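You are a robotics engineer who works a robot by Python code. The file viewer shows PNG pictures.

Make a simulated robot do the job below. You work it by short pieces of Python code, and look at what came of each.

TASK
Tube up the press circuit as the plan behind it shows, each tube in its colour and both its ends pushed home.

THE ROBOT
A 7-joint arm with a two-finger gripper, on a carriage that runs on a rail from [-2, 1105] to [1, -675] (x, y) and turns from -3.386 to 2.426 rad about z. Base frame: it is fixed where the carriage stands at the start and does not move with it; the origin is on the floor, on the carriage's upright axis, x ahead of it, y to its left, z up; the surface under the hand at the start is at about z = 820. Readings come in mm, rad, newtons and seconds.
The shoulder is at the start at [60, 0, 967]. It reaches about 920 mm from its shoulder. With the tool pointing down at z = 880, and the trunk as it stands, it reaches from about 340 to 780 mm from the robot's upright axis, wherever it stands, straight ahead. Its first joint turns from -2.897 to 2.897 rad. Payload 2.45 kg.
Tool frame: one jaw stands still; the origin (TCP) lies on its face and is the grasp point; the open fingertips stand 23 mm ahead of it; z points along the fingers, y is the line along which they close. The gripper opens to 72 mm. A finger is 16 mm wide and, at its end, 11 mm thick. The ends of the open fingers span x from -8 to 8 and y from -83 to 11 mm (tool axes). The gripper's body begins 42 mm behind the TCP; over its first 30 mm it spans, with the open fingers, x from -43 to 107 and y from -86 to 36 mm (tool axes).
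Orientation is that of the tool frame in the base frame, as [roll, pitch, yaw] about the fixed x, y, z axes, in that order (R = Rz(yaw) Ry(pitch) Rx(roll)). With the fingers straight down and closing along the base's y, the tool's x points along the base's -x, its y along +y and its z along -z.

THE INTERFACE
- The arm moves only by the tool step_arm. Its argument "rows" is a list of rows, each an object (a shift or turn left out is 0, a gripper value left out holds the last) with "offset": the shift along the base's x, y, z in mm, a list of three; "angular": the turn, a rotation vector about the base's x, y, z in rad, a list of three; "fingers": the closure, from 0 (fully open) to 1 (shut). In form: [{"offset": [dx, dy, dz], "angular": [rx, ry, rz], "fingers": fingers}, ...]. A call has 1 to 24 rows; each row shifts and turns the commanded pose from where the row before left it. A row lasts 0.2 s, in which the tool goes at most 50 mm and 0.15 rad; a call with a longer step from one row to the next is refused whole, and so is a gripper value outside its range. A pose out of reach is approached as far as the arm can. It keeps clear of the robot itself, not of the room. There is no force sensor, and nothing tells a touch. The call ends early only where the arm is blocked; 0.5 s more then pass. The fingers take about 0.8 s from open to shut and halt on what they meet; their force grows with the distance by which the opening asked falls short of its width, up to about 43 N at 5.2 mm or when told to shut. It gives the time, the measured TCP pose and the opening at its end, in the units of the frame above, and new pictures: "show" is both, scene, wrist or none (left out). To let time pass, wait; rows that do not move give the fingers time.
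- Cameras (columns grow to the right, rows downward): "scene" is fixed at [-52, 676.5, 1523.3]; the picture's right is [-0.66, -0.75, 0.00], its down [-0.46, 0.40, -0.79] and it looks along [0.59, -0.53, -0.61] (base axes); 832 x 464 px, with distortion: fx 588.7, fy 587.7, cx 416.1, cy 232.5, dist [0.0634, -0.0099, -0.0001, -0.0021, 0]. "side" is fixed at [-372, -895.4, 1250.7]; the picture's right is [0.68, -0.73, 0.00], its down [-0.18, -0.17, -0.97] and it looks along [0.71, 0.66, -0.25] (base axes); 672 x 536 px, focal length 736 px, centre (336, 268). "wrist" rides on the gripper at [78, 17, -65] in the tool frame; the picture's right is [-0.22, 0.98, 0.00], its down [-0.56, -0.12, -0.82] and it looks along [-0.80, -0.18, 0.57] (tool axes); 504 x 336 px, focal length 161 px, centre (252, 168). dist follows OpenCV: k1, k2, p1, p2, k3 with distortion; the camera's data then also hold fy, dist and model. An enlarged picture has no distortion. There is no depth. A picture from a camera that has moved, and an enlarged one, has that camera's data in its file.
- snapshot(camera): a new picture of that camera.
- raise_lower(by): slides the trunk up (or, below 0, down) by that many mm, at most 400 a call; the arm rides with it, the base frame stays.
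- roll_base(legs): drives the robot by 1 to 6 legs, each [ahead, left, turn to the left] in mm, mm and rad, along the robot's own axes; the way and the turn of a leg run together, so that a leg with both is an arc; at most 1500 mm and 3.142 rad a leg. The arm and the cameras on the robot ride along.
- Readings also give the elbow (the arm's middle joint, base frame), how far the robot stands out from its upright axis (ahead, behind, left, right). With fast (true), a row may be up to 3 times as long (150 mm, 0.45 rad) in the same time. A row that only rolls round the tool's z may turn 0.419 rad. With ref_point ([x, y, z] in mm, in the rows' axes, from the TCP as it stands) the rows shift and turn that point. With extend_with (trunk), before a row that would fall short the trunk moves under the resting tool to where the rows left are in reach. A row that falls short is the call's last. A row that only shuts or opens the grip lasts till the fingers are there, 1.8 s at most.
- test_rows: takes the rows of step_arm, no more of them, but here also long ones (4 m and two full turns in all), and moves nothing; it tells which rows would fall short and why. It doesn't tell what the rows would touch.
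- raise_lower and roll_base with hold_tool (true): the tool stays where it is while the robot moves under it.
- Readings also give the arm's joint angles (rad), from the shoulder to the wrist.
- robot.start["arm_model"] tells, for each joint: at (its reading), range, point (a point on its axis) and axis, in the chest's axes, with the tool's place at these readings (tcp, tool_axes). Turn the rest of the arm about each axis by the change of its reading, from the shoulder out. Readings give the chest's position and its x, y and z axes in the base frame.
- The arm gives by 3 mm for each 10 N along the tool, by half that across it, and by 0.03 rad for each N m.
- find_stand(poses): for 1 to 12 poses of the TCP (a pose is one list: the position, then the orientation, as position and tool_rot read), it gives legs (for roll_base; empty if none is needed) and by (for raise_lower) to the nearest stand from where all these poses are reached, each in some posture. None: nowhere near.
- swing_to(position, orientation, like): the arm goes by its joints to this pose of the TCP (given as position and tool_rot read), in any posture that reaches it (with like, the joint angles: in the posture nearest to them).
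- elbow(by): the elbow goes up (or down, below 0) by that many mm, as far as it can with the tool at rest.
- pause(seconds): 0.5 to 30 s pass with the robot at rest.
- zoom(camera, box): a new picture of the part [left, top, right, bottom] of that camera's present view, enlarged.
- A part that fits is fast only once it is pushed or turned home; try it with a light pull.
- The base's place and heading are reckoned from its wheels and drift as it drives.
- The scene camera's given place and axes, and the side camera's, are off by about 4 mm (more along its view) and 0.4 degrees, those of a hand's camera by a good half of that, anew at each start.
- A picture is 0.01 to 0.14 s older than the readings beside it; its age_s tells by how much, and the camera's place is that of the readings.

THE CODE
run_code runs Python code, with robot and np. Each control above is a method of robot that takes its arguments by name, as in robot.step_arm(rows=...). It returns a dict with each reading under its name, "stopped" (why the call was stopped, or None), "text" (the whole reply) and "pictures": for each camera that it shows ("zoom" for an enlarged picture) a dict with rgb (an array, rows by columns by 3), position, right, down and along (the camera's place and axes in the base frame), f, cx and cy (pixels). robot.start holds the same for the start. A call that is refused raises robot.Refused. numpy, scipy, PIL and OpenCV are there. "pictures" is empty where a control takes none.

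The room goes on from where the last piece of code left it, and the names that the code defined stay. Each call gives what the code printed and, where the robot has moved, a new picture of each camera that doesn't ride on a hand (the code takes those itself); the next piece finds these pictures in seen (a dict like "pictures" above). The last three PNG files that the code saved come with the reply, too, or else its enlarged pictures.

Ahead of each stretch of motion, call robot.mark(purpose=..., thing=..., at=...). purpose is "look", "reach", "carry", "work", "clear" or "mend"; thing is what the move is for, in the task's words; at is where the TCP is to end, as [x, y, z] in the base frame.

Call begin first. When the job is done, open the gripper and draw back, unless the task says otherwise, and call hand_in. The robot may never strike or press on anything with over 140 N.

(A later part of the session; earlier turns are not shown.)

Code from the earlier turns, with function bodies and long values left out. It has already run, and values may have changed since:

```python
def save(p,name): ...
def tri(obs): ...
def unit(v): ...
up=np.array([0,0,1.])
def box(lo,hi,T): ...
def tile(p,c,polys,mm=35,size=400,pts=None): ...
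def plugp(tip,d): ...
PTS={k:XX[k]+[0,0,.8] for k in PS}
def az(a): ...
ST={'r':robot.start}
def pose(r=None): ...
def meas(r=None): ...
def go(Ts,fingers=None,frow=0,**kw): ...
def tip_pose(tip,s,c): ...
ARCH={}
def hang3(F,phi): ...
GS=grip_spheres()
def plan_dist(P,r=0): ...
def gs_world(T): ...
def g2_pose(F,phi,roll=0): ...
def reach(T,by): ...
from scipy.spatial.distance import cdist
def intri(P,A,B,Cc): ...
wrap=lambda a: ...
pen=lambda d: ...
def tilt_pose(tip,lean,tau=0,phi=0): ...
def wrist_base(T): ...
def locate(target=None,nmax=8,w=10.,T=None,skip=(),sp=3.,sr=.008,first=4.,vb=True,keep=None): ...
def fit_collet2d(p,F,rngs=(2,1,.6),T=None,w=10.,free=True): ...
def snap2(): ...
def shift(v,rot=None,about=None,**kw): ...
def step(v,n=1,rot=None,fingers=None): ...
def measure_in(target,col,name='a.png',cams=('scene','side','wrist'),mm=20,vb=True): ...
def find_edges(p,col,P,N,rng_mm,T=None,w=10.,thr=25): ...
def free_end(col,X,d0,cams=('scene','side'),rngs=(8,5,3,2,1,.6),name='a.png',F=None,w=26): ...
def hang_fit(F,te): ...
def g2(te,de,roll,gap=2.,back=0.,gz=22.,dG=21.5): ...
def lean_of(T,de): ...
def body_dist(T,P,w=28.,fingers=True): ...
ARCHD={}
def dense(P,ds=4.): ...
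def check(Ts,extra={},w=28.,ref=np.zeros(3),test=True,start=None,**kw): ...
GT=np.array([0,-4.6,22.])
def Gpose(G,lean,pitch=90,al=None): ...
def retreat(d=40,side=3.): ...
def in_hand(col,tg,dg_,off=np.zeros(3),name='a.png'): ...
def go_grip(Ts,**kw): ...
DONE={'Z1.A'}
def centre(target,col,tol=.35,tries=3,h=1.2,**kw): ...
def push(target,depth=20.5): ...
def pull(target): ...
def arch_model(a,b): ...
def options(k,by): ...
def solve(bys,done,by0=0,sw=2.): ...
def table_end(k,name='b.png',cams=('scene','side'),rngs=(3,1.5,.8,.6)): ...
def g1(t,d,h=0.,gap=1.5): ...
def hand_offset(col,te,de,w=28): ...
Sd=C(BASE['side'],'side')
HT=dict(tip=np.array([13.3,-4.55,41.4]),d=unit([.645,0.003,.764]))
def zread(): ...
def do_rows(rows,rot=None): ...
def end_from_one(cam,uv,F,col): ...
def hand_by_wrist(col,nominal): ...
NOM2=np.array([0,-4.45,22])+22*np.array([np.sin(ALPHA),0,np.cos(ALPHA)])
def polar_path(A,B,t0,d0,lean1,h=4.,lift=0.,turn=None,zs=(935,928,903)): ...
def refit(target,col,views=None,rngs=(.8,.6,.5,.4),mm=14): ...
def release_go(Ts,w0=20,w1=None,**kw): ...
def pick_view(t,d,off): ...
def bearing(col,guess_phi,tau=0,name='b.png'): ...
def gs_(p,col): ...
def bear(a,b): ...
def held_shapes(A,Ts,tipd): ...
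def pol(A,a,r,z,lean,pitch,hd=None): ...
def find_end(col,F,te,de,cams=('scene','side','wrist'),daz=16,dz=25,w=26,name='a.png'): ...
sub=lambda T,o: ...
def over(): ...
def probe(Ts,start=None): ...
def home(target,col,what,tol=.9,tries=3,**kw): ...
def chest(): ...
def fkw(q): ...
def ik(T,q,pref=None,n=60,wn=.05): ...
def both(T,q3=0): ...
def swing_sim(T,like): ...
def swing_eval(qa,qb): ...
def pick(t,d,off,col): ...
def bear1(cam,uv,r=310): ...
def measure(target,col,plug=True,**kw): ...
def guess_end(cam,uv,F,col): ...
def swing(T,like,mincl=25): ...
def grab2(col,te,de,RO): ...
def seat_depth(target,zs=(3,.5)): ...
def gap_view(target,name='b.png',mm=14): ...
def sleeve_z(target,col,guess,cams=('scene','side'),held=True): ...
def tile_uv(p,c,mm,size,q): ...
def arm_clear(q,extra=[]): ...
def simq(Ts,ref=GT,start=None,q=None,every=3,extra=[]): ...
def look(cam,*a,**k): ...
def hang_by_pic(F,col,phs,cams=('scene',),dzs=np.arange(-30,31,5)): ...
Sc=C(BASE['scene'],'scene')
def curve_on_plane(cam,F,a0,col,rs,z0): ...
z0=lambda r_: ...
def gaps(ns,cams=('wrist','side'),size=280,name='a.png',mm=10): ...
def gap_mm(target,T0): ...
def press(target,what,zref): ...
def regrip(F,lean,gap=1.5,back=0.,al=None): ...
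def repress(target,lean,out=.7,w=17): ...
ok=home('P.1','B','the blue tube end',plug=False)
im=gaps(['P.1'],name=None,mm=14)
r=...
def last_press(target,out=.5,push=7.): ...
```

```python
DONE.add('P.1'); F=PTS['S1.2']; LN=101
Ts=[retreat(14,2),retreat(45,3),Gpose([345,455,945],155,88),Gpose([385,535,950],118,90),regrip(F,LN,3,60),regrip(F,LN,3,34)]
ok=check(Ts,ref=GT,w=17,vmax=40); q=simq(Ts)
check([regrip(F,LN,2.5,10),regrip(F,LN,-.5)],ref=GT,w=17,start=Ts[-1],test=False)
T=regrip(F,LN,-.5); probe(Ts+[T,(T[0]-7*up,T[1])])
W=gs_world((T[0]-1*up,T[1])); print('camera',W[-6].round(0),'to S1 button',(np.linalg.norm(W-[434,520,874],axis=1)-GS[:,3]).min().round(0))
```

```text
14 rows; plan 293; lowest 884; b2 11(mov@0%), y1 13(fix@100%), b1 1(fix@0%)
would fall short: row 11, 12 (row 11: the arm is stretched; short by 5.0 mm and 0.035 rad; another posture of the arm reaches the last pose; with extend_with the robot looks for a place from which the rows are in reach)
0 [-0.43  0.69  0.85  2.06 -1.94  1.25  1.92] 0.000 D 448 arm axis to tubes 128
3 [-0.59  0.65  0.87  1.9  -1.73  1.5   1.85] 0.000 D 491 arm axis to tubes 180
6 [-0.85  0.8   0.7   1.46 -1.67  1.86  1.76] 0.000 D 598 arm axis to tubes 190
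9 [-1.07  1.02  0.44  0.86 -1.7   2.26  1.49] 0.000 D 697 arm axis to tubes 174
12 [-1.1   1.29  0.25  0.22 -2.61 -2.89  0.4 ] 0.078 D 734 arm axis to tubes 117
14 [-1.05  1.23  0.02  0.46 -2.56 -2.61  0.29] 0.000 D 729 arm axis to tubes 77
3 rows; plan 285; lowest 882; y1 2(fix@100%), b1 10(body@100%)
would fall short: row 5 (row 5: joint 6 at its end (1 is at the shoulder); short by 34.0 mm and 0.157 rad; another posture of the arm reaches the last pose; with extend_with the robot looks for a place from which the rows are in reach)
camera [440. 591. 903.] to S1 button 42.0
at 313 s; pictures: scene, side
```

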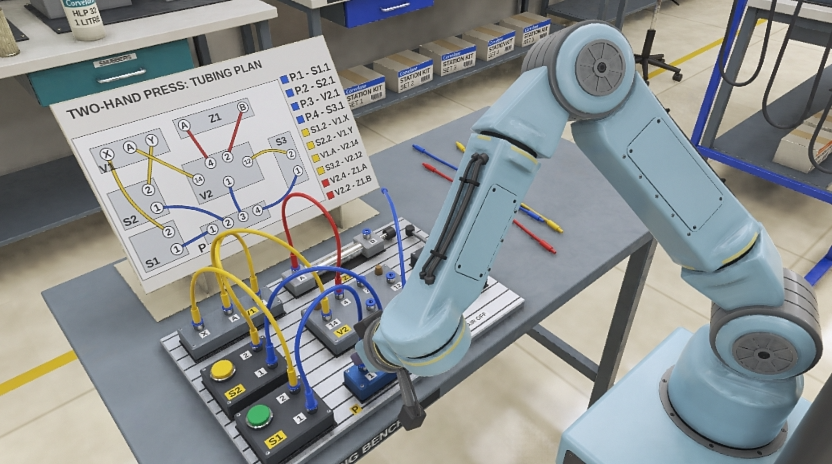

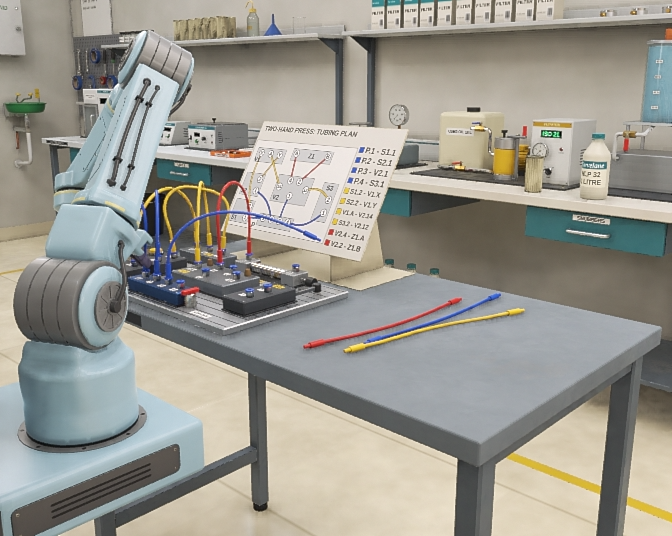

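```python
F=PTS['P.3']; B=PTS['V2.1']; EXTRA=-1.; LAG=1.5
Xt,e=tri([(Sc,(383.5,189)),(Sd,(321,239.5))]); print(Xt,e); a0=np.degrees(np.arctan2(*(Xt-F)[[1,0]]))
te,de=find_end('B',F,Xt,az(a0)*np.cos(.47)-up*np.sin(.47),cams=('scene','side'),daz=5,dz=10,w=9); H=hang_fit(F,te)
for lean in(255,270,285,300):
    T=tip_pose(B-11*up,-up,az(lean)); print(lean,{k:(round(body_dist(T,dense(v),18)[0]),body_dist(T,dense(v),18)[1]) for k,v in ARCHD.items() if k in('r1','y3','b2')},'b3',body_dist(T,dense(ARCH['b3'][:-6]),18),both(T,0))
RO=38; Tpre=g2(te,de,RO,back=32,gap=7); print('lean',lean_of(Tpre,de),both(Tpre,0))
Ts=[retreat(14,2),retreat(45,3),Gpose([345,280,950],200,88),Gpose([420,150,975],240,72),(Tpre[0]+[-40,-25,20],Tpre[1]),Tpre]
ok=check(Ts,{'hang':H[5:-6]},ref=GT,w=26); q=simq(Ts,every=2)
```

```text
[665.26182319 125.37687124 933.97265793] [0.7333900403546583, 0.7333900403550492]
coarse [663. 127. 934.] score 12.9
free end [665.8 126.6 932.4] [ 0.754 -0.459 -0.47 ] pitch 28 heading -31 az -32.6 r 305 {'n': [43, 63], 'rms': 0.82, 'sd': [0.08, 0.05, 0.05, 0.01, 0.0]}
255 {'r1': (30, 'mov'), 'y3': (58, 'mov'), 'b2': (73, 'body')} b3 (np.float64(9.997011040713092), 'motor') [[-0.41, 0.54, 0.0, 2.07, 1.33, 0.64, -2.41], [-0.41, 0.54, 0.0, 2.07, -1.48, -0.64, 1.06]]
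270 {'r1': (28, 'mov'), 'y3': (53, 'mov'), 'b2': (76, 'fix')} b3 (np.float64(8.365640648334866), 'motor') [[-0.37, 0.59, 0.0, 1.97, 0.99, 0.84, -2.43], [-0.37, 0.59, 0.0, 1.97, -1.71, -0.84, 1.15]]
285 {'r1': (28, 'mov'), 'y3': (46, 'mov'), 'b2': (77, 'fix')} b3 (np.float64(6.747903866453287), 'motor') [[-0.35, 0.64, 0.0, 1.85, 0.71, 1.05, -2.51], [-0.35, 0.64, -0.0, 1.85, -1.87, -1.05, 1.19]]
300 {'r1': (15, 'body'), 'y3': (41, 'mov'), 'b2': (79, 'fix')} b3 (np.float64(5.254588745412491), 'motor') [[-0.36, 0.7, 0.0, 1.71, 0.47, 1.26, -2.64], [-0.36, 0.7, -0.0, 1.71, -1.97, -1.26, 1.21]]
lean 290.6499381495199 [[-0.22, 0.43, 0.01, 1.9, -0.21, 0.22, -1.84], [-0.26, 0.43, -0.03, 1.9, -3.14, -0.21, 1.31]]
22 rows; plan 116; lowest 884; b2 2(mov@0%), b1 1(fix@0%)
every row is in reach
0 [-0.43  0.69  0.85  2.06 -1.94  1.25  1.92] 0.000 D 448 arm axis to tubes 128
2 [-0.37  0.56  0.96  2.14 -1.83  1.2   1.85] 0.000 D 423 arm axis to tubes 179
4 [-0.03  0.34  1.15  2.4  -1.78  0.87  1.85] 0.000 D 344 arm axis to tubes 238
6 [ 0.47  0.13  1.33  2.48 -1.47  0.34  1.46] 0.000 D 319 arm axis to tubes 272
8 [ 0.9   0.38  1.64  2.42 -1.11  0.46  0.61] 0.000 D 337 arm axis to tubes 294
10 [ 0.91  0.64  1.67  2.29 -1.11  0.79  0.08] 0.000 D 377 arm axis to tubes 312
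12 [ 0.89  0.67  1.63  2.22 -1.18  0.91 -0.23] 0.000 D 400 arm axis to tubes 318
14 [ 0.88  0.66  1.59  2.18 -1.28  0.94 -0.44] 0.000 D 411 arm axis to tubes 318
16 [ 0.86  0.65  1.53  2.15 -1.4   0.93 -0.63] 0.000 D 421 arm axis to tubes 312
18 [ 0.81  0.66  1.45  2.11 -1.52  0.9  -0.79] 0.000 D 434 arm axis to tubes 304
20 [ 0.73  0.7   1.34  2.01 -1.64  0.86 -0.97] 0.000 D 461 arm axis to tubes 290
22 [ 0.58  0.77  1.23  1.9  -1.72  0.87 -0.99] 0.000 D 492 arm axis to tubes 249
at 313 s; pictures: scene, side, a.png
```

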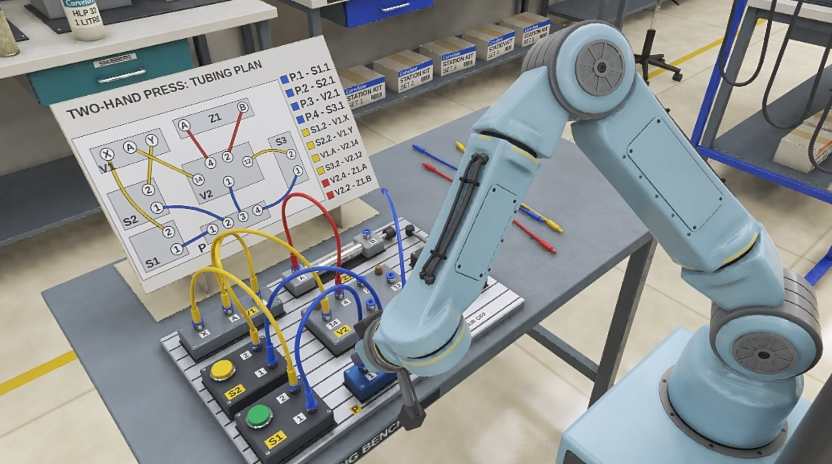

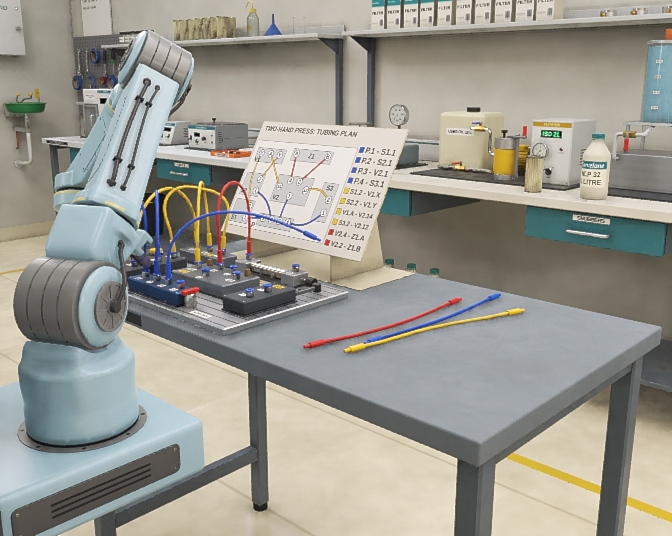

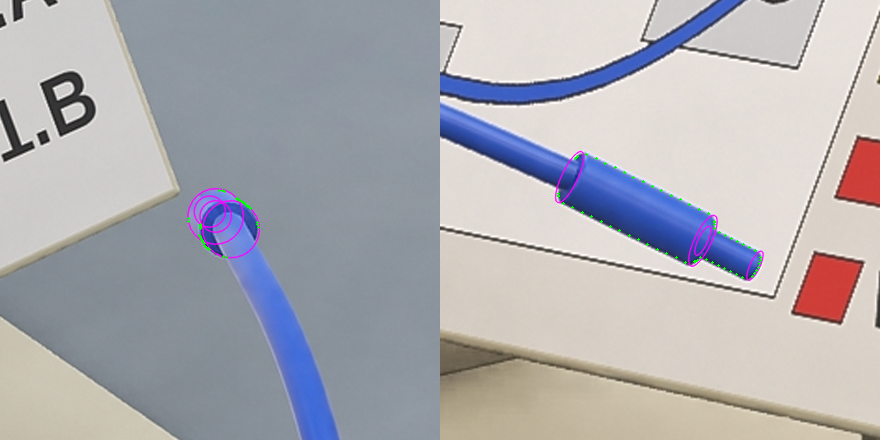

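```python
Tn=[g2(te,de,RO),Gpose([590,175,950],288,55),Gpose([520,262,945],285,84),Gpose(B+[0,0,25],283,90),Gpose(B+[0,0,0],283,90)]
simq(Tn,start=Tpre,q=q,every=3)
if probe(Ts+Tn):
    robot.mark(purpose='reach',thing='free end of the blue tube',at=g2(te,de,RO)[0].round(0).tolist())
    r=release_go(Ts,17,26,ref=GT); te,de=find_end('B',F,te,de,daz=4,dz=8,cams=('side','wrist'))
```

```text
0 [ 0.58  0.77  1.23  1.9  -1.72  0.87 -0.99] 0.000 D 492 arm axis to tubes 249
3 [ 0.43  0.85  1.19  1.7  -1.48  1.1  -1.2 ] 0.000 D 543 arm axis to tubes 208
6 [ 0.37  0.89  1.21  1.55 -1.24  1.42 -1.37] 0.000 D 577 arm axis to tubes 205
9 [ 0.44  1.01  1.39  1.66 -1.04  1.26 -1.2 ] 0.000 D 553 arm axis to tubes 196
12 [ 0.44  1.17  1.41  1.86 -1.01  0.85 -0.92] 0.000 D 501 arm axis to tubes 157
13 [ 0.44  1.2   1.39  1.88 -1.03  0.81 -0.9 ] 0.000 D 497 arm axis to tubes 156
every row is in reach
t 319.1 pos [619.  112.  978.1] w 25.5 q [0.53, 0.7, 1.12, 1.9, -1.64, 0.76, -0.96] err [ 0.4 -1.1 -2.1] [-0.001  0.001  0.002] 
coarse [667. 129. 932.] score 13.7
free end [666.  128.9 932.6] [ 0.742 -0.467 -0.481] pitch 29 heading -32 az -32.2 r 304 {'n': [36, 61], 'rms': 0.47, 'sd': [0.07, 0.07, 0.06, 0.01, 0.0]}
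at 319 s; pictures: scene, side, a.png
```

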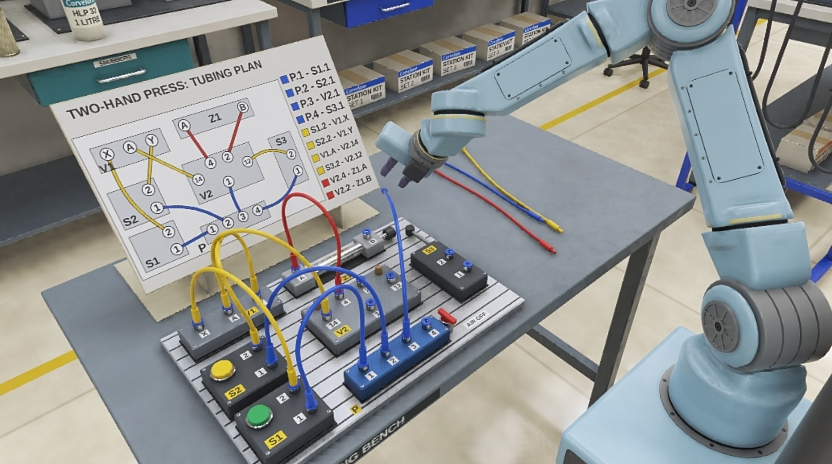

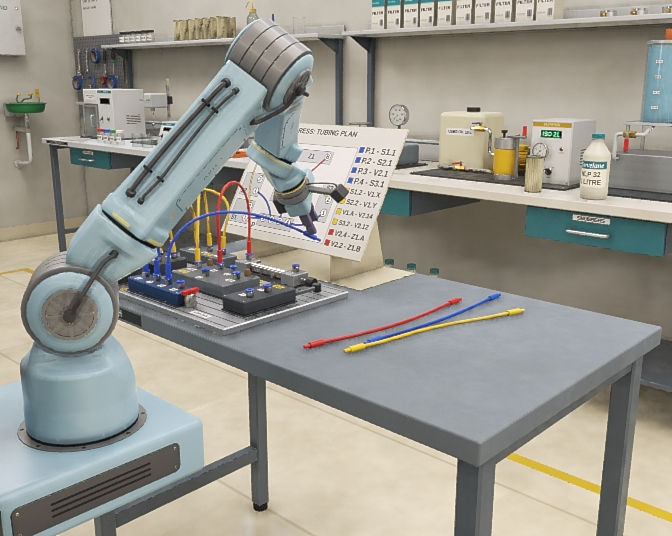

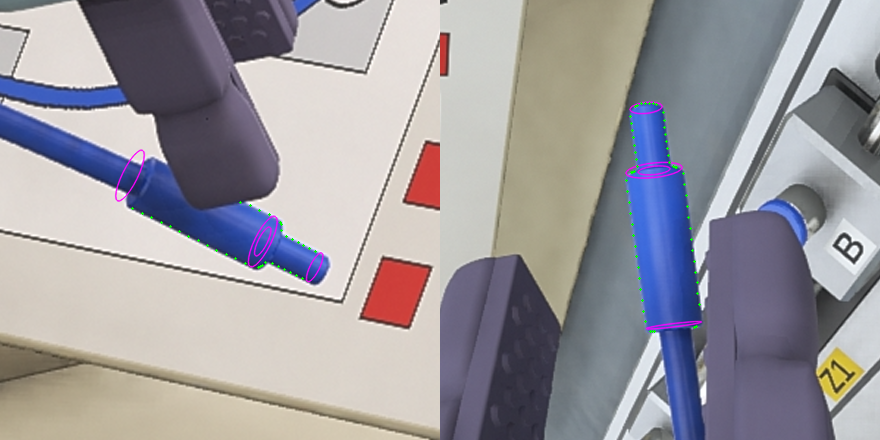

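```python
te,de=free_end('B',[665.8,126.6,932.4],de,F=F,cams=('scene','side'),rngs=(2,1,.6),name=None)
Te=locate('Z1.B',w=26); offl=Te[0]+Te[1]@GT-pose()[0]-pose()[1]@GT; print('by collars',offl.round(2)); ST.pop('est',None)
off=hand_offset('B',te,de,26); v=unit(te-de*20-wrist_base(pose())['position']); off=off+v*((offl-off)@v); print(off.round(2))
T=(pose()[0]+off,pose()[1]); c=T[0]+T[1]@[0,0,15]; V=[look(k,c,38) for k in('scene','side')]
save(np.hstack([tile(p,c,box((-7.7,.9,-31),(7.7,3,23),T)+plugp(te,de),38,440) for p in V]+[ST['ho']]),'a.png')
```

```text
free end [666.1 126.9 932.2] [ 0.75  -0.456 -0.479] pitch 29 heading -31 az -32.5 r 305 {'n': [52, 54], 'rms': 0.53, 'sd': [0.07, 0.05, 0.05, 0.01, 0.0]}
locate: shift [ 1.1  -0.22 -2.94] turn [-0.0012 -0.0015  0.0021] sd [0.14 0.1  0.2 ] | S3.2:0.3 S3.1:0.2 V2.12:0.2 V2.2:0.6 P.4:0.2 Z1.A:0.8 V1.Y:0.1 | out ['V1.A']
by collars [ 1.12 -0.21 -2.92]
hand offset [ 1.01 -0.81 -2.16] [61] 0.23
[ 1.29 -0.14 -2.77]
at 319 s; pictures: a.png
```

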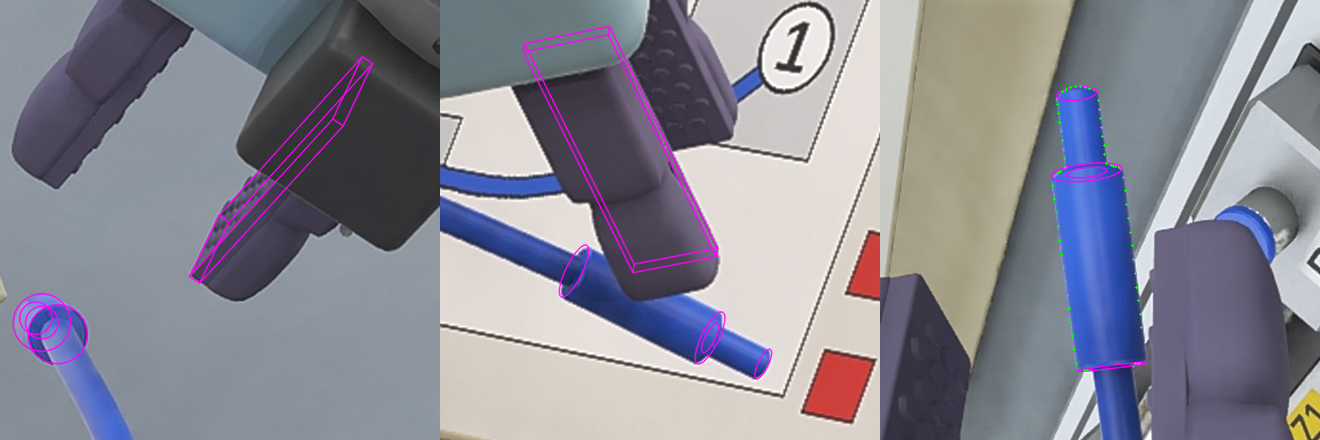

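```python
tc=te-off
go_grip([g2(tc,de,RO,gap=5,back=19,dG=22,gz=21.5),g2(tc,de,RO,gap=1.8,dG=22,gz=21.5)],vmax=24,ref=GT); t2,d2,ok=hand_by_wrist('B',NOM2); A=F; F=B
Ts=polar_path(A,F,t2,d2,282,h=8.5)
for (P,c),T in zip(held_shapes(A,Ts,(HT['tip'],HT['d'])),Ts): print(round(c,2),{k:cdist(dense(P),dense(v)).min().round(0) for k,v in ARCHD.items()},'top %.0f'%P[:,2].max())
simq(Ts,ref=HT['tip'])
if ok and check(Ts,w=9,ref=HT['tip']) and probe(Ts+[tilt_pose(F-[0,0,21],282)]):
    robot.mark(purpose='carry',thing='blue tube, second end, to V2.1',at=Ts[-1][0].round(0).tolist())
    go(Ts,ref=HT['tip']); t2,d2=measure('V2.1','B',rngs=(1.8,1.2,.8,.6))
```

```text
t 321.0 pos [630.9 131.1 958.8] w 8.5 q [0.46, 0.76, 1.08, 1.86, -1.7, 0.78, -0.92] err [-0.5  0.1 -0.4] [ 0.001 -0.003  0.001] 
in hand [15.4  -4.32 40.  ] [ 0.643 -0.     0.766] [38] 0.09
0.0 {'r1': np.float64(84.0), 'y2': np.float64(207.0), 'y3': np.float64(123.0), 'b2': np.float64(40.0), 'y1': np.float64(175.0), 'b1': np.float64(78.0)} top 1030
0.0 {'r1': np.float64(53.0), 'y2': np.float64(170.0), 'y3': np.float64(107.0), 'b2': np.float64(40.0), 'y1': np.float64(175.0), 'b1': np.float64(74.0)} top 1057
0.0 {'r1': np.float64(44.0), 'y2': np.float64(174.0), 'y3': np.float64(69.0), 'b2': np.float64(40.0), 'y1': np.float64(175.0), 'b1': np.float64(75.0)} top 1058
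0.0 {'r1': np.float64(51.0), 'y2': np.float64(176.0), 'y3': np.float64(70.0), 'b2': np.float64(40.0), 'y1': np.float64(175.0), 'b1': np.float64(75.0)} top 1050
0 [ 0.46  0.76  1.08  1.86 -1.69  0.78 -0.93] 0.000 D 503 arm axis to tubes 223
3 [ 0.5   0.87  1.25  1.75 -1.36  0.84 -1.17] 0.000 D 530 arm axis to tubes 227
6 [ 0.48  1.01  1.38  1.67 -1.13  0.97 -1.25] 0.000 D 551 arm axis to tubes 215
9 [ 0.45  1.09  1.44  1.76 -0.97  0.94 -1.05] 0.000 D 527 arm axis to tubes 179
11 [ 0.45  1.13  1.41  1.87 -0.95  0.83 -0.92] 0.000 D 501 arm axis to tubes 164
11 rows; plan 94; lowest 902; r1 18(mov@87%)
every row is in reach
every row is in reach
t 323.7 pos [495.2 275.3 924.4] w 8.5 q [0.44, 1.13, 1.41, 1.87, -0.96, 0.82, -0.91] err [-0.7  0.8 -0. ] [ 0.002 -0.    -0.005] 
locate: shift [-0.49  0.85  0.09] turn [ 0.0029  0.     -0.0032] sd [0.07 0.06 0.04] | V2.1:0.5 V2.2:0.5 P.4:1.1 V2.4:2.7 P.3:0.9 P.2:2.6 V2.14:1.9 P.1:1.8 | out []
tip - V2.1: [-0.5   1.38  8.57] dir [-0.002 -0.006 -1.   ] {'n': [30, 19, 35], 'rms': 0.38, 'sd': [0.04, 0.04, 0.04, 0.0, 0.0]} 
  in hand [15.12 -4.35 40.33] [0.65  0.004 0.76 ] change [-0.05  0.43 -0.06]
at 324 s; pictures: scene, side, c.png, a.png
```

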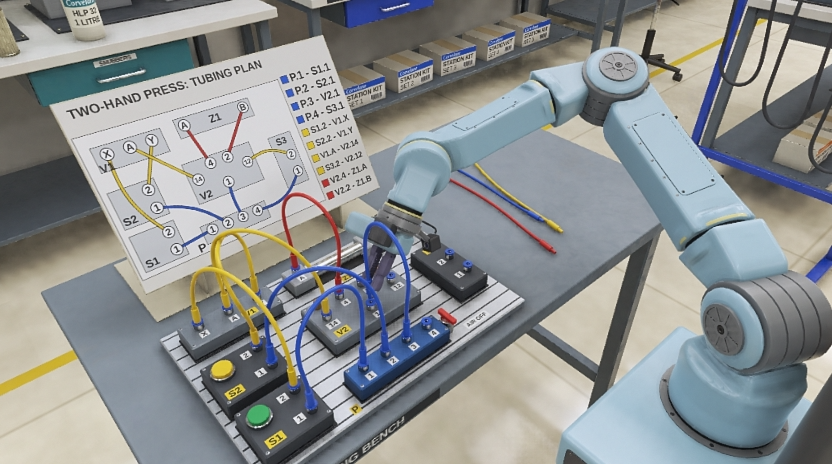

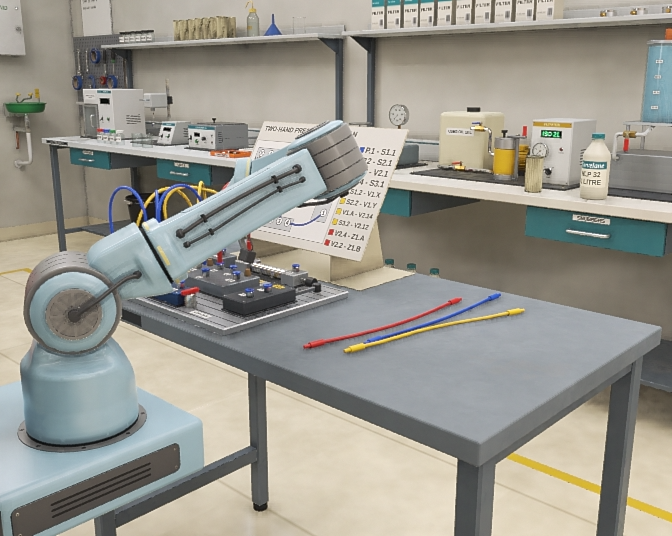

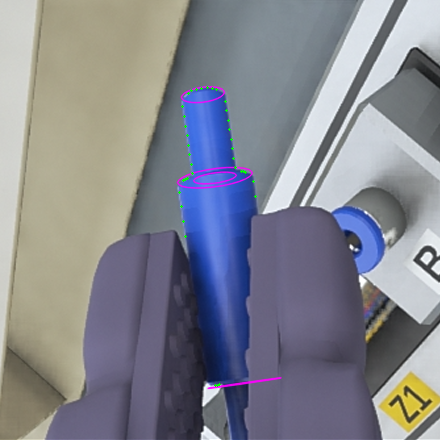

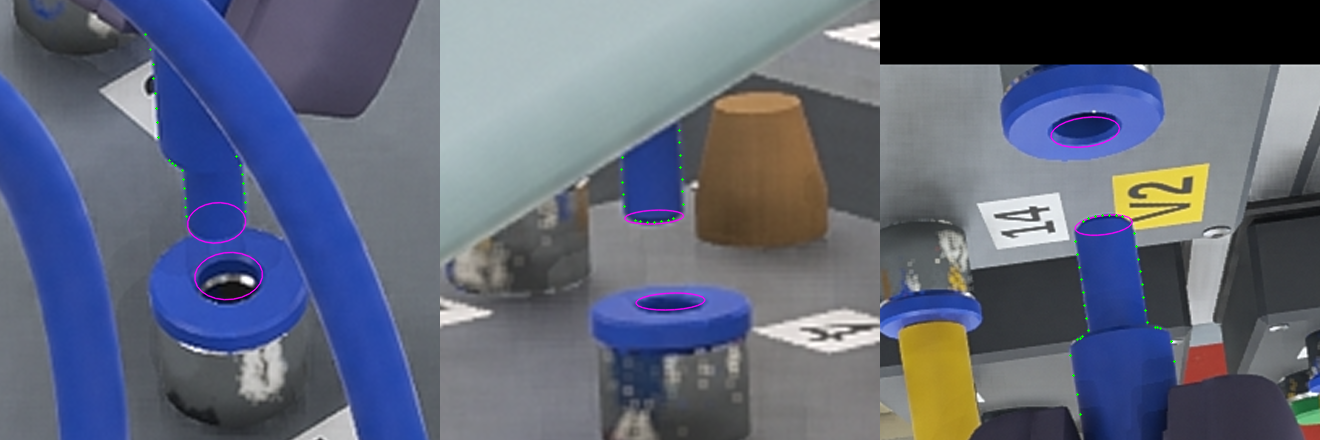

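```python
ok=home('V2.1','B','the blue tube end',plug=False); print(ok); ST.pop('est',None)
```

```text
t 324.4 pos [494.4 274.2 918.5] w 8.5 q [0.45, 1.14, 1.4, 1.88, -0.96, 0.8, -0.9] err [-1.8  0.6  1.3] [ 0.002 -0.002 -0.003] 
locate: shift [-1.27  0.19  0.31] turn [-0.0008 -0.002  -0.0027] sd [0.05 0.05 0.03] | V2.1:0.9 V2.12:1.2 V2.2:0.9 P.4:1.7 V2.4:0.9 P.3:0.4 P.2:1.6 | out ['V2.14']
tip - V2.1: [-0.86 -0.38  1.47] dir [ 0.   -0.01 -1.  ]
t 324.9 pos [496.7 274.2 917.9] w 8.5 q [0.44, 1.14, 1.4, 1.87, -0.96, 0.81, -0.91] err [-0.1  0.4  0.9] [ 0.002 -0.002 -0.003] 
locate: shift [-0.59  0.71 -0.5 ] turn [-0.0004 -0.0022 -0.0028] sd [0.05 0.05 0.03] | V2.1:1.0 V2.12:1.6 V2.2:1.7 P.4:0.8 V2.4:0.8 P.3:0.2 V2.14:4.0 P.2:1.0 | out []
tip - V2.1: [0.34 0.39 0.5 ] dir [ 0.   -0.01 -1.  ]
base 0.82
t 325.7 pos [494.6 273.6 914.2] w 8.5 q [0.44, 1.15, 1.4, 1.88, -0.97, 0.8, -0.91] err [-2.   0.1  2.2] [ 0.005 -0.001 -0.002] 
seated: by readings 3.6, by picture 2.9 (n 31, side -0.03)
t 326.7 pos [495.7 274.2 901.3] w 8.0 q [0.44, 1.16, 1.37, 1.89, -0.98, 0.76, -0.9] err [-0.6 -0.5  4.3] [ 0.01  -0.006 -0.003] 
depth by readings 15.7, push lag 3.8
t 327.6 pos [495.6 274.7 901.8] w 8.7 q [0.44, 1.15, 1.37, 1.88, -0.97, 0.78, -0.9] err [-1.   1.2 -5.4] [-0.007  0.001 -0.003] 
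under the pull: rose 1.0, lag 5.5 HOLDS
True
at 328 s; pictures: scene, side, a.png, b.png
```

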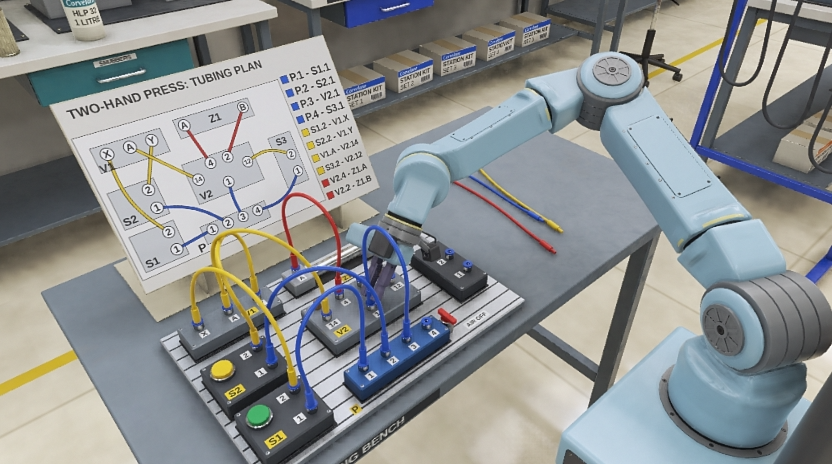

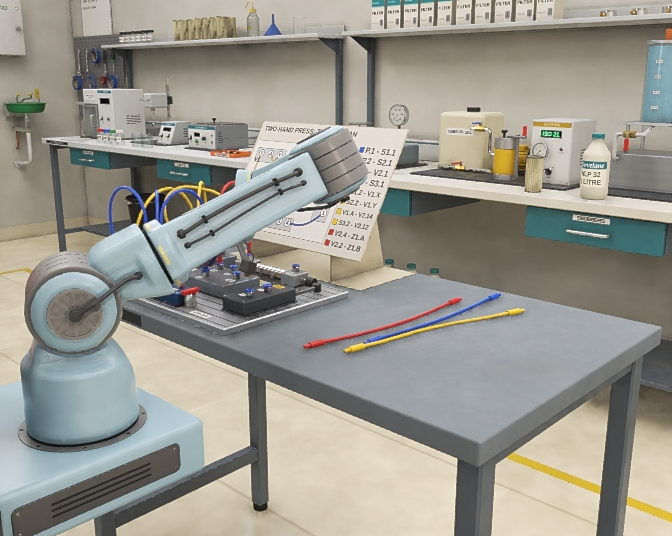

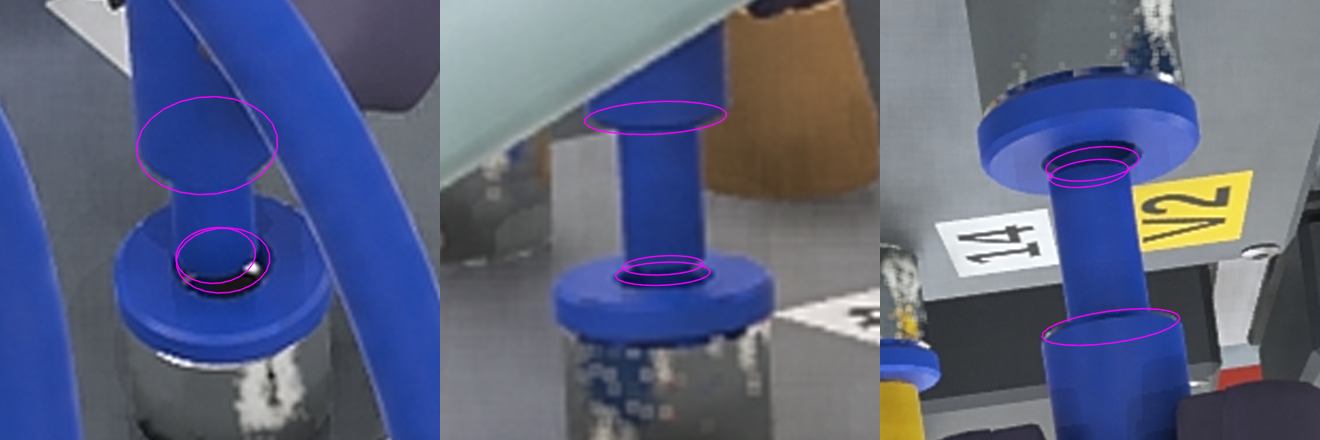

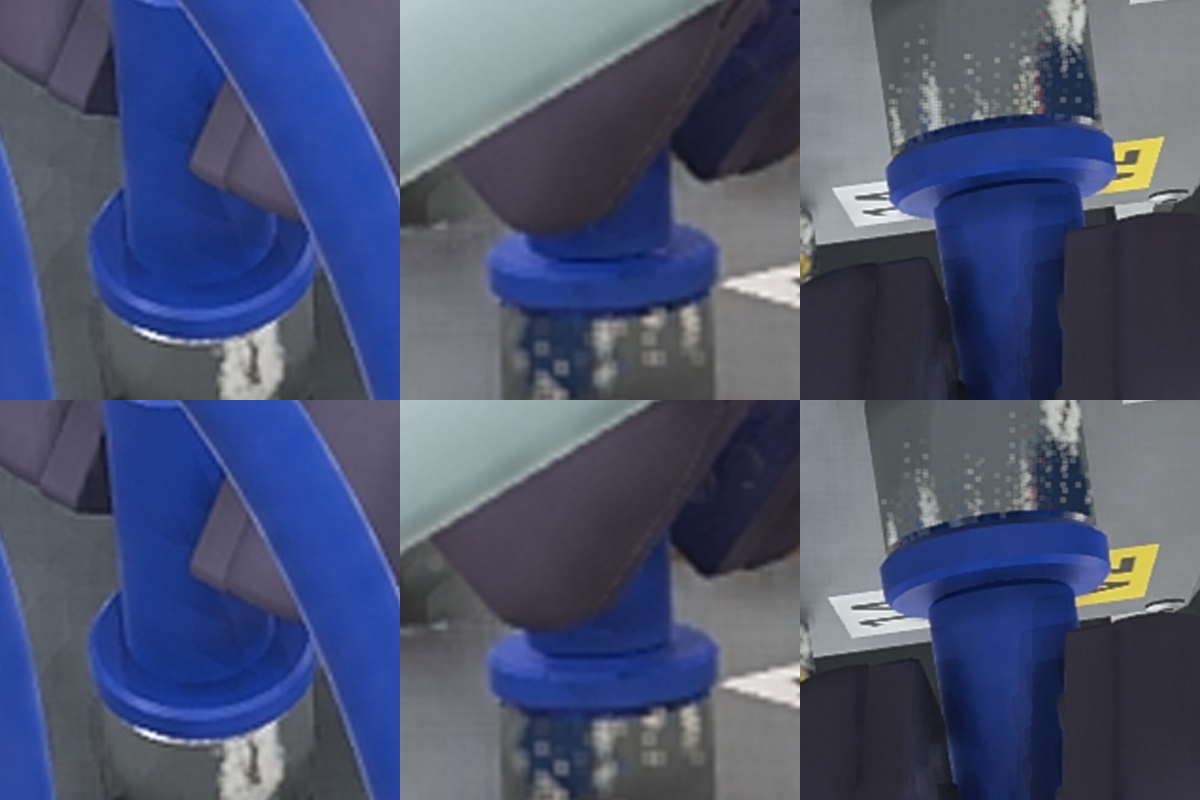

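```python
ARCHD['b3']=ARCH['b3']; ALLP=np.vstack([dense(v,8) for v in ARCHD.values()])
F=PTS['V2.2']
for lean in(215,225,235,245,255):
    T=tilt_pose(F-11*up,lean); W=gs_world(T); print(lean,{k:(round(body_dist(T,dense(v),18)[0]),body_dist(T,dense(v),18)[1]) for k,v in ARCHD.items() if k in('r1','y3','b3')},[round(body_dist(T,dense(hang3(F,ph)[6:]),9)[0]) for ph in(285,295,305)],'camera',W[-6].round(0))
t,d=table_end('R1n')
Ts=[retreat(14,3),retreat(45,5),Gpose([495,150,960],250,68),Gpose([460,20,945],205,30),g1(t,d,70,3),g1(t,d,25,2.5)]
ok=check(Ts,ref=GT,w=20,vmax=45,wmax=.135); q=simq(Ts,every=2)
```

```text
215 {'r1': (24, 'fix'), 'y3': (68, 'fix'), 'b3': (7, 'body')} [8, 11, 14] camera [434. 214. 904.]
225 {'r1': (25, 'fix'), 'y3': (69, 'fix'), 'b3': (13, 'body')} [5, 8, 11] camera [445. 194. 904.]
235 {'r1': (28, 'fix'), 'y3': (69, 'fix'), 'b3': (21, 'body')} [2, 5, 8] camera [459. 177. 904.]
245 {'r1': (31, 'fix'), 'y3': (71, 'fix'), 'b3': (28, 'motor')} [-1, 2, 5] camera [476. 162. 904.]
255 {'r1': (33, 'fix'), 'y3': (73, 'fix'), 'b3': (32, 'motor')} [-4, -1, 2] camera [495. 151. 904.]
R1n [416.6 -80.6 824.3] [-0.987  0.163 -0.   ] [63, 62] 0.15 moved [-0.  -0.1 -0. ]
21 rows; plan 167; lowest 865; b3 1(fix@0%)
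every row is in reach
0 [ 0.44  1.15  1.38  1.88 -0.97  0.79 -0.91] 0.000 D 498 arm axis to tubes 136
2 [ 0.56  1.05  1.45  1.91 -0.93  0.88 -0.89] 0.000 D 489 arm axis to tubes 181
4 [ 0.64  0.88  1.42  1.96 -0.91  0.89 -0.72] 0.000 D 474 arm axis to tubes 210
6 [ 0.68  0.74  1.37  1.99 -0.91  0.92 -0.57] 0.000 D 466 arm axis to tubes 225
8 [ 0.67  0.64  1.3   1.99 -0.9   1.03 -0.48] 0.000 D 468 arm axis to tubes 234
10 [ 0.64  0.6   1.21  1.96 -0.89  1.17 -0.42] 0.000 D 475 arm axis to tubes 241
12 [ 0.6   0.57  1.11  1.93 -0.91  1.33 -0.35] 0.000 D 483 arm axis to tubes 246
14 [ 0.55  0.58  1.01  1.9  -0.93  1.48 -0.29] 0.000 D 491 arm axis to tubes 255
16 [ 0.54  0.61  0.91  1.85 -0.94  1.65 -0.28] 0.000 D 504 arm axis to tubes 280
18 [ 0.58  0.67  0.82  1.8  -0.95  1.8  -0.31] 0.000 D 518 arm axis to tubes 328
20 [ 0.6   0.76  0.73  1.74 -0.95  1.94 -0.32] 0.000 D 533 arm axis to tubes 376
22 [ 0.59  0.88  0.67  1.71 -0.93  1.94 -0.24] 0.000 D 541 arm axis to tubes 400
23 [ 0.59  0.91  0.66  1.71 -0.92  1.91 -0.21] 0.000 D 541 arm axis to tubes 401
at 328 s; pictures: scene, side, b.png
```

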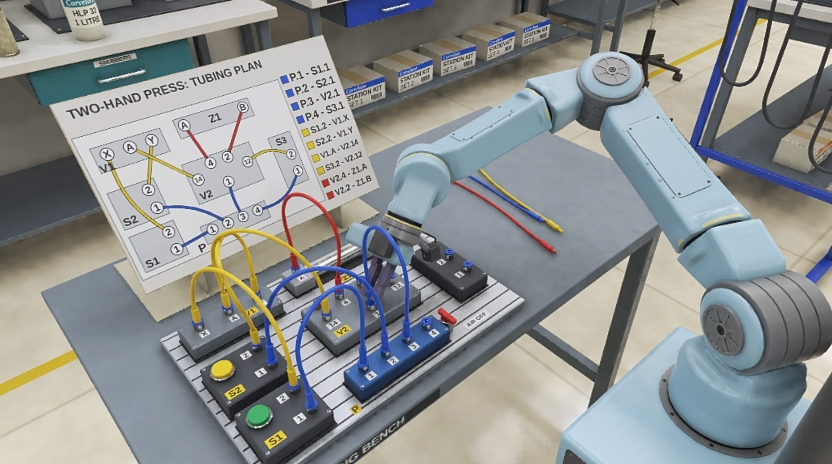

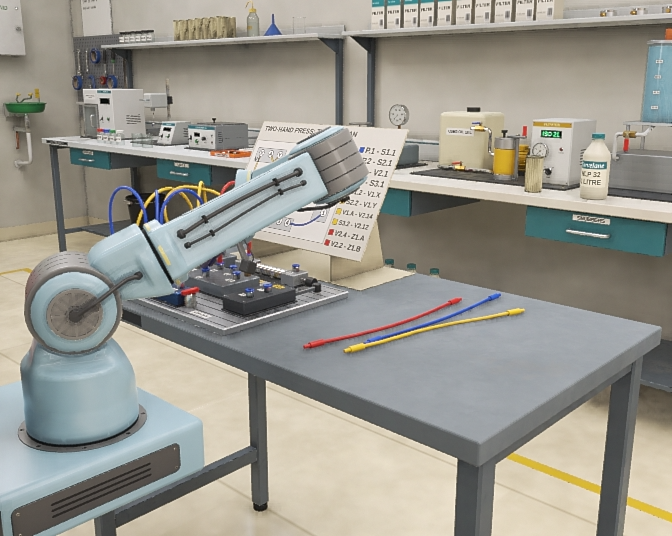

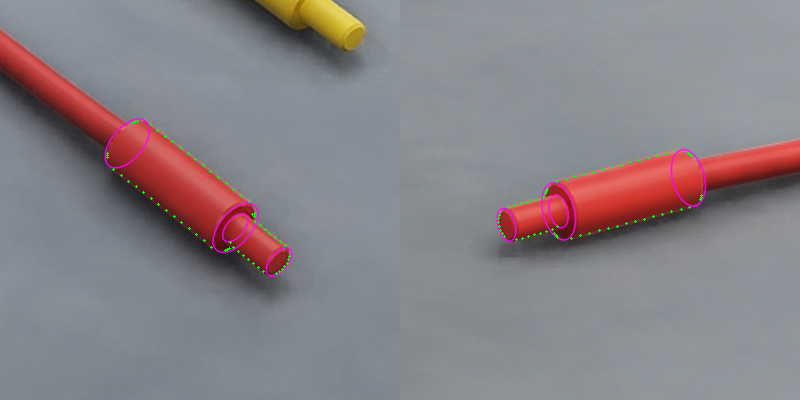

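```python
if ok:
    robot.mark(purpose='reach',thing='red tube on the bench',at=g1(t,d)[0].round(0).tolist())
    r=release_go(Ts,20,ref=GT,vmax=45,wmax=.135)
    if not r['stopped']: t,d=table_end('R1n',None); off=hand_offset('R',t,d,20); pick_view(t,d,off)
gaps(['V2.1','P.3','P.2','P.1','S1.1','S1.2'],cams=('side','scene'),name='b.png');
```

```text
t 332.7 pos [456.  -78.6 864. ] w 19.8 q [0.59, 0.92, 0.66, 1.71, -0.92, 1.91, -0.2] err [-0.3  0.8 -1.7] [-0.002  0.002  0.002] 
R1n [416.6 -80.5 824.3] [-0.986  0.164  0.   ] [63, 63] 0.15 moved [ 0.  0. -0.]
hand offset [ 1.37  0.51 -1.52] [43] 0.35
at 333 s; pictures: scene, side, a.png, b.png
```

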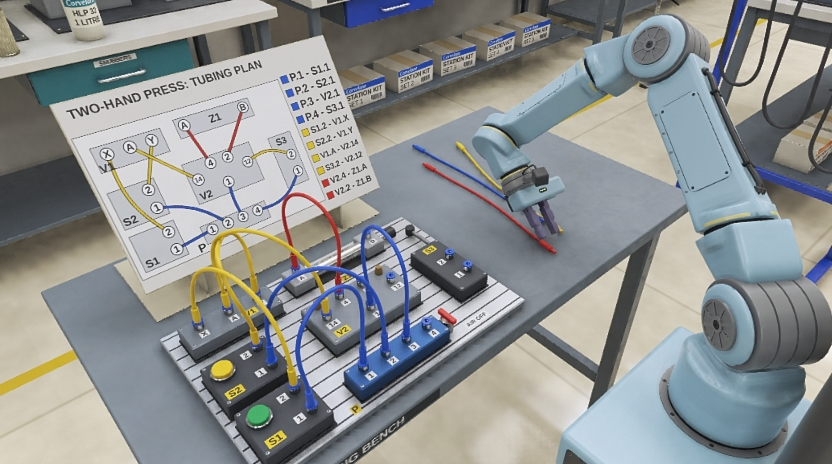

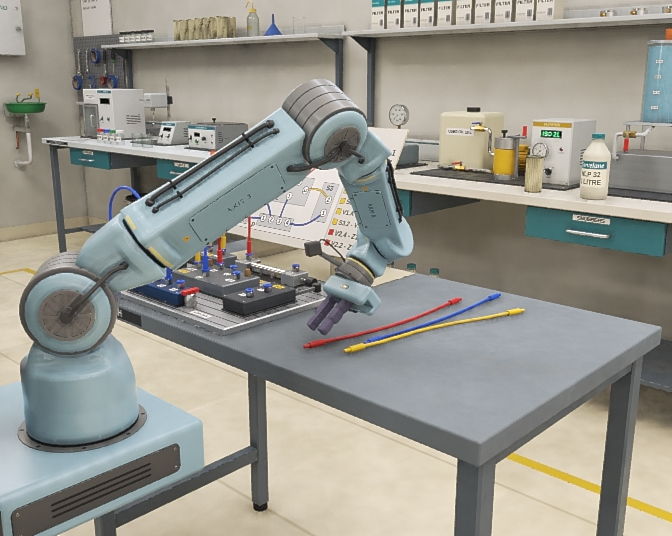

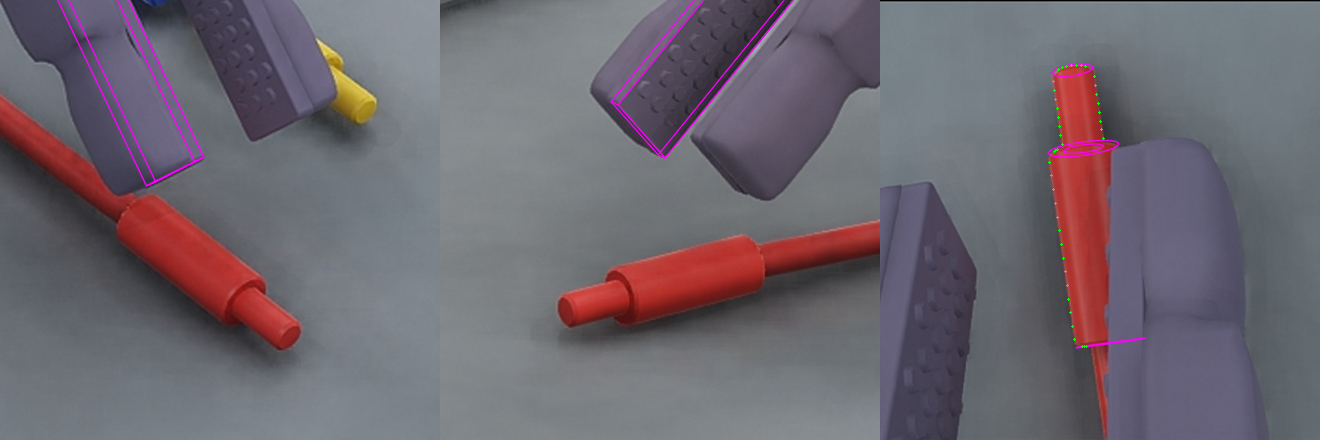

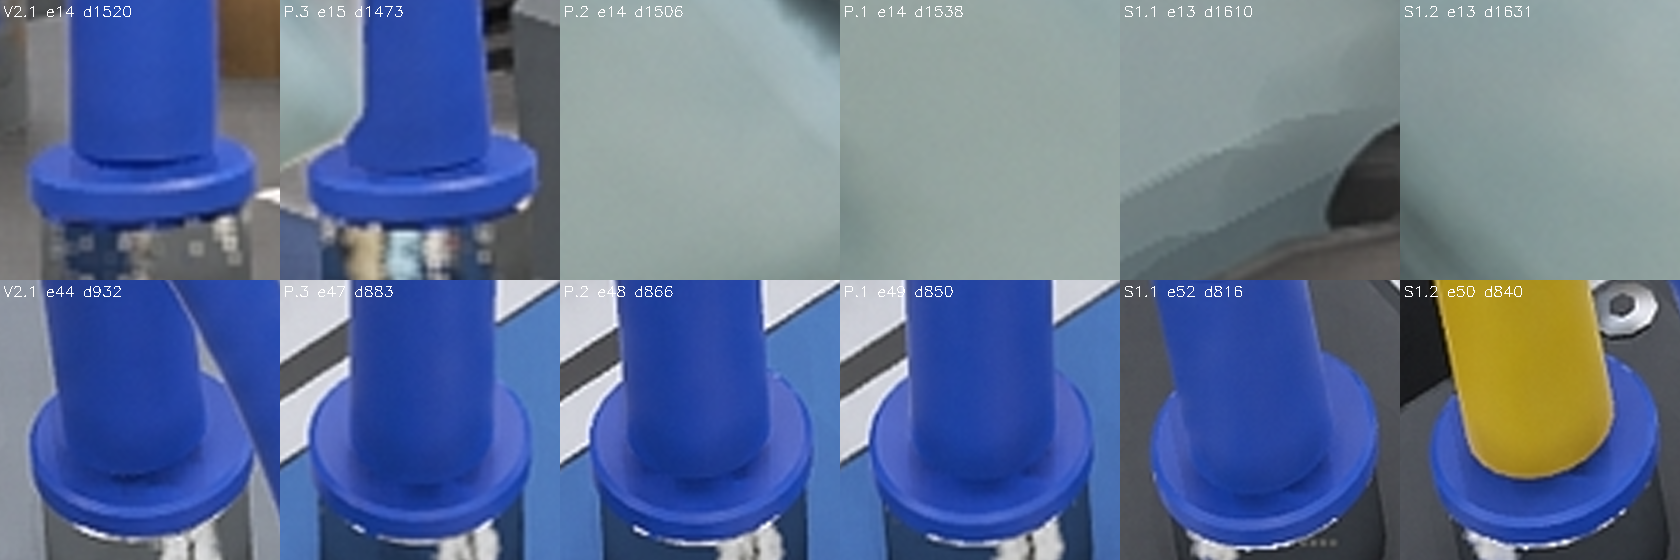

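```python
t2,d2,ok=pick(t,d,off*[.85,1,.8],'R')
Ts=[tilt_pose([427,-82,880],171,77,-9),tilt_pose([452,-75,1005],178,62,-14),tilt_pose([495,-20,1060],195,53,-60),tilt_pose([530,80,1040],213,30,-68),tilt_pose([548,195,970],230,8,-62)]
q=simq(Ts,ref=HT['tip'],every=3)
if ok and check(Ts,w=9,ref=HT['tip'],vmax=45,wmax=.13) and probe(Ts+[tilt_pose(F+[0,0,5],230),tilt_pose(F-[0,0,20],230)]):
    robot.mark(purpose='carry',thing='red tube, first end, to V2.2',at=tilt_pose(F,230)[0].round(0).tolist())
    go(Ts,ref=HT['tip'],vmax=45,wmax=.13)
```

```text
t 334.2 pos [454.5 -80.9 842. ] w 8.7 q [0.58, 0.96, 0.65, 1.72, -0.92, 1.85, -0.17] err [-0.5  0.1  0.3] [-0.003 -0.001  0.002] 
in hand [12.2  -4.54 40.09] [0.643 0.001 0.766] [38] 0.43
0 [ 0.59  0.96  0.64  1.71 -0.92  1.85 -0.17] 0.000 D 540 arm axis to tubes 403
3 [ 0.7   0.71  0.77  1.77 -0.83  1.73 -0.18] 0.000 D 526 arm axis to tubes 408
6 [ 0.87  0.52  0.91  1.69 -0.67  1.74 -0.35] 0.000 D 546 arm axis to tubes 455
9 [ 1.09  0.46  1.05  1.74 -0.32  1.5  -0.45] 0.000 D 534 arm axis to tubes 456
12 [ 1.3   0.48  1.22  1.86  0.05  1.21 -0.6 ] 0.000 D 501 arm axis to tubes 456
15 [ 1.31  0.54  1.37  1.99  0.27  0.84 -0.77] 0.000 D 468 arm axis to tubes 455
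18 [ 1.1   0.54  1.37  2.04  0.28  0.51 -0.84] 0.000 D 452 arm axis to tubes 363
21 [ 0.66  0.51  1.11  2.04  0.15  0.3  -0.82] 0.000 D 452 arm axis to tubes 254
22 [ 0.59  0.51  1.06  2.04  0.13  0.27 -0.81] 0.000 D 453 arm axis to tubes 237
21 rows; plan 194; lowest 841; 
every row is in reach
every row is in reach
t 338.9 pos [ 535.   181.6 1007.9] w 8.7 q [0.59, 0.51, 1.06, 2.04, 0.12, 0.27, -0.78] err [-1.4  1.   0. ] [ 0.001  0.    -0.003]
at 339 s; pictures: scene, side, c.png
```

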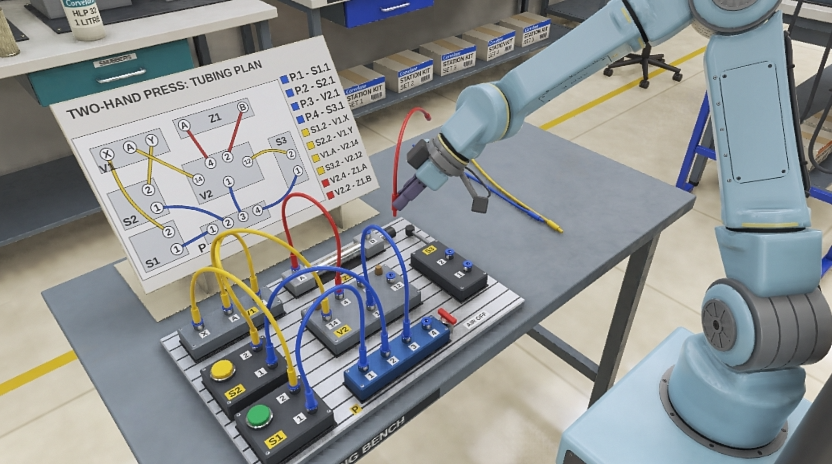

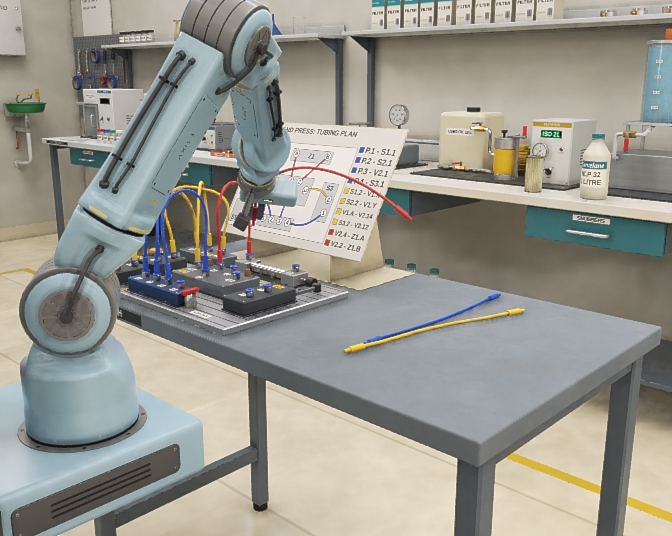

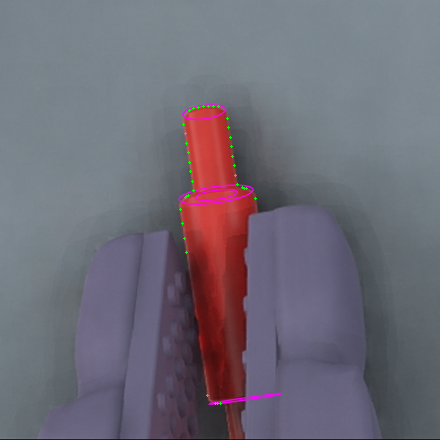

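```python
ph,X=bear((429,120),(412,219))
Tn=[tilt_pose(F+[-2,-16,46],230,2,-60),tilt_pose(F+[0,-2,20],230),tilt_pose(F+[0,0,6],230)]
q=simq(Tn,ref=HT['tip'],every=2); print('plan to hanging tube',plan_dist(hang3(F,ph)).round(0))
if -80<ph<-44 and check(Tn,w=9,ref=HT['tip'],vmax=32) and probe(Tn+[tilt_pose(F-[0,0,21],230)]):
    go(Tn,ref=HT['tip'],vmax=32); t2,d2=measure('V2.2','R')
    gaps(['V2.1','V2.4','V2.14','S2.1','S2.2','S1.2'],name='b.png');
```

```text
end [736. -50. 989.] gap 1.4 bearing -53 r 309
0 [ 0.59  0.52  1.06  2.04  0.11  0.27 -0.79] 0.000 D 453 arm axis to tubes 237
2 [ 0.34  0.5   0.87  2.04  0.11  0.16 -0.69] 0.000 D 452 arm axis to tubes 185
4 [ 0.05  0.55  0.62  2.04  0.12 -0.   -0.6 ] 0.000 D 452 arm axis to tubes 128
5 [ 0.03  0.57  0.6   2.05  0.13 -0.04 -0.6 ] 0.000 D 450 arm axis to tubes 123
plan to hanging tube 54.0
6 rows; plan 171; lowest 898; b3 17(body@100%)
every row is in reach
every row is in reach
t 341.5 pos [536.  259.2 917.6] w 8.7 q [0.03, 0.57, 0.6, 2.05, 0.14, -0.05, -0.6] err [-1.2  1.6 -2.3] [ 0.001 -0.001  0.003] 
locate: shift [-0.3   2.   -2.62] turn [-0.0001  0.0019  0.0034] sd [0.05 0.04 0.04] | V2.2:3.1 V2.12:1.1 V2.1:1.1 V2.4:0.5 Z1.B:0.6 S1.2:2.6 S2.1:1.1 | out ['V2.14']
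tip - V2.2: [-0.7   2.02  3.51] dir [-0.015 -0.003 -1.   ] {'n': [19, 34, 32], 'rms': 0.28, 'sd': [0.06, 0.04, 0.03, 0.0, 0.0]} 
  in hand [12.25 -4.33 39.83] [0.651 0.008 0.759] change [-0.3  -0.02  0.16]
at 344 s; pictures: scene, side, a.png, b.png
```

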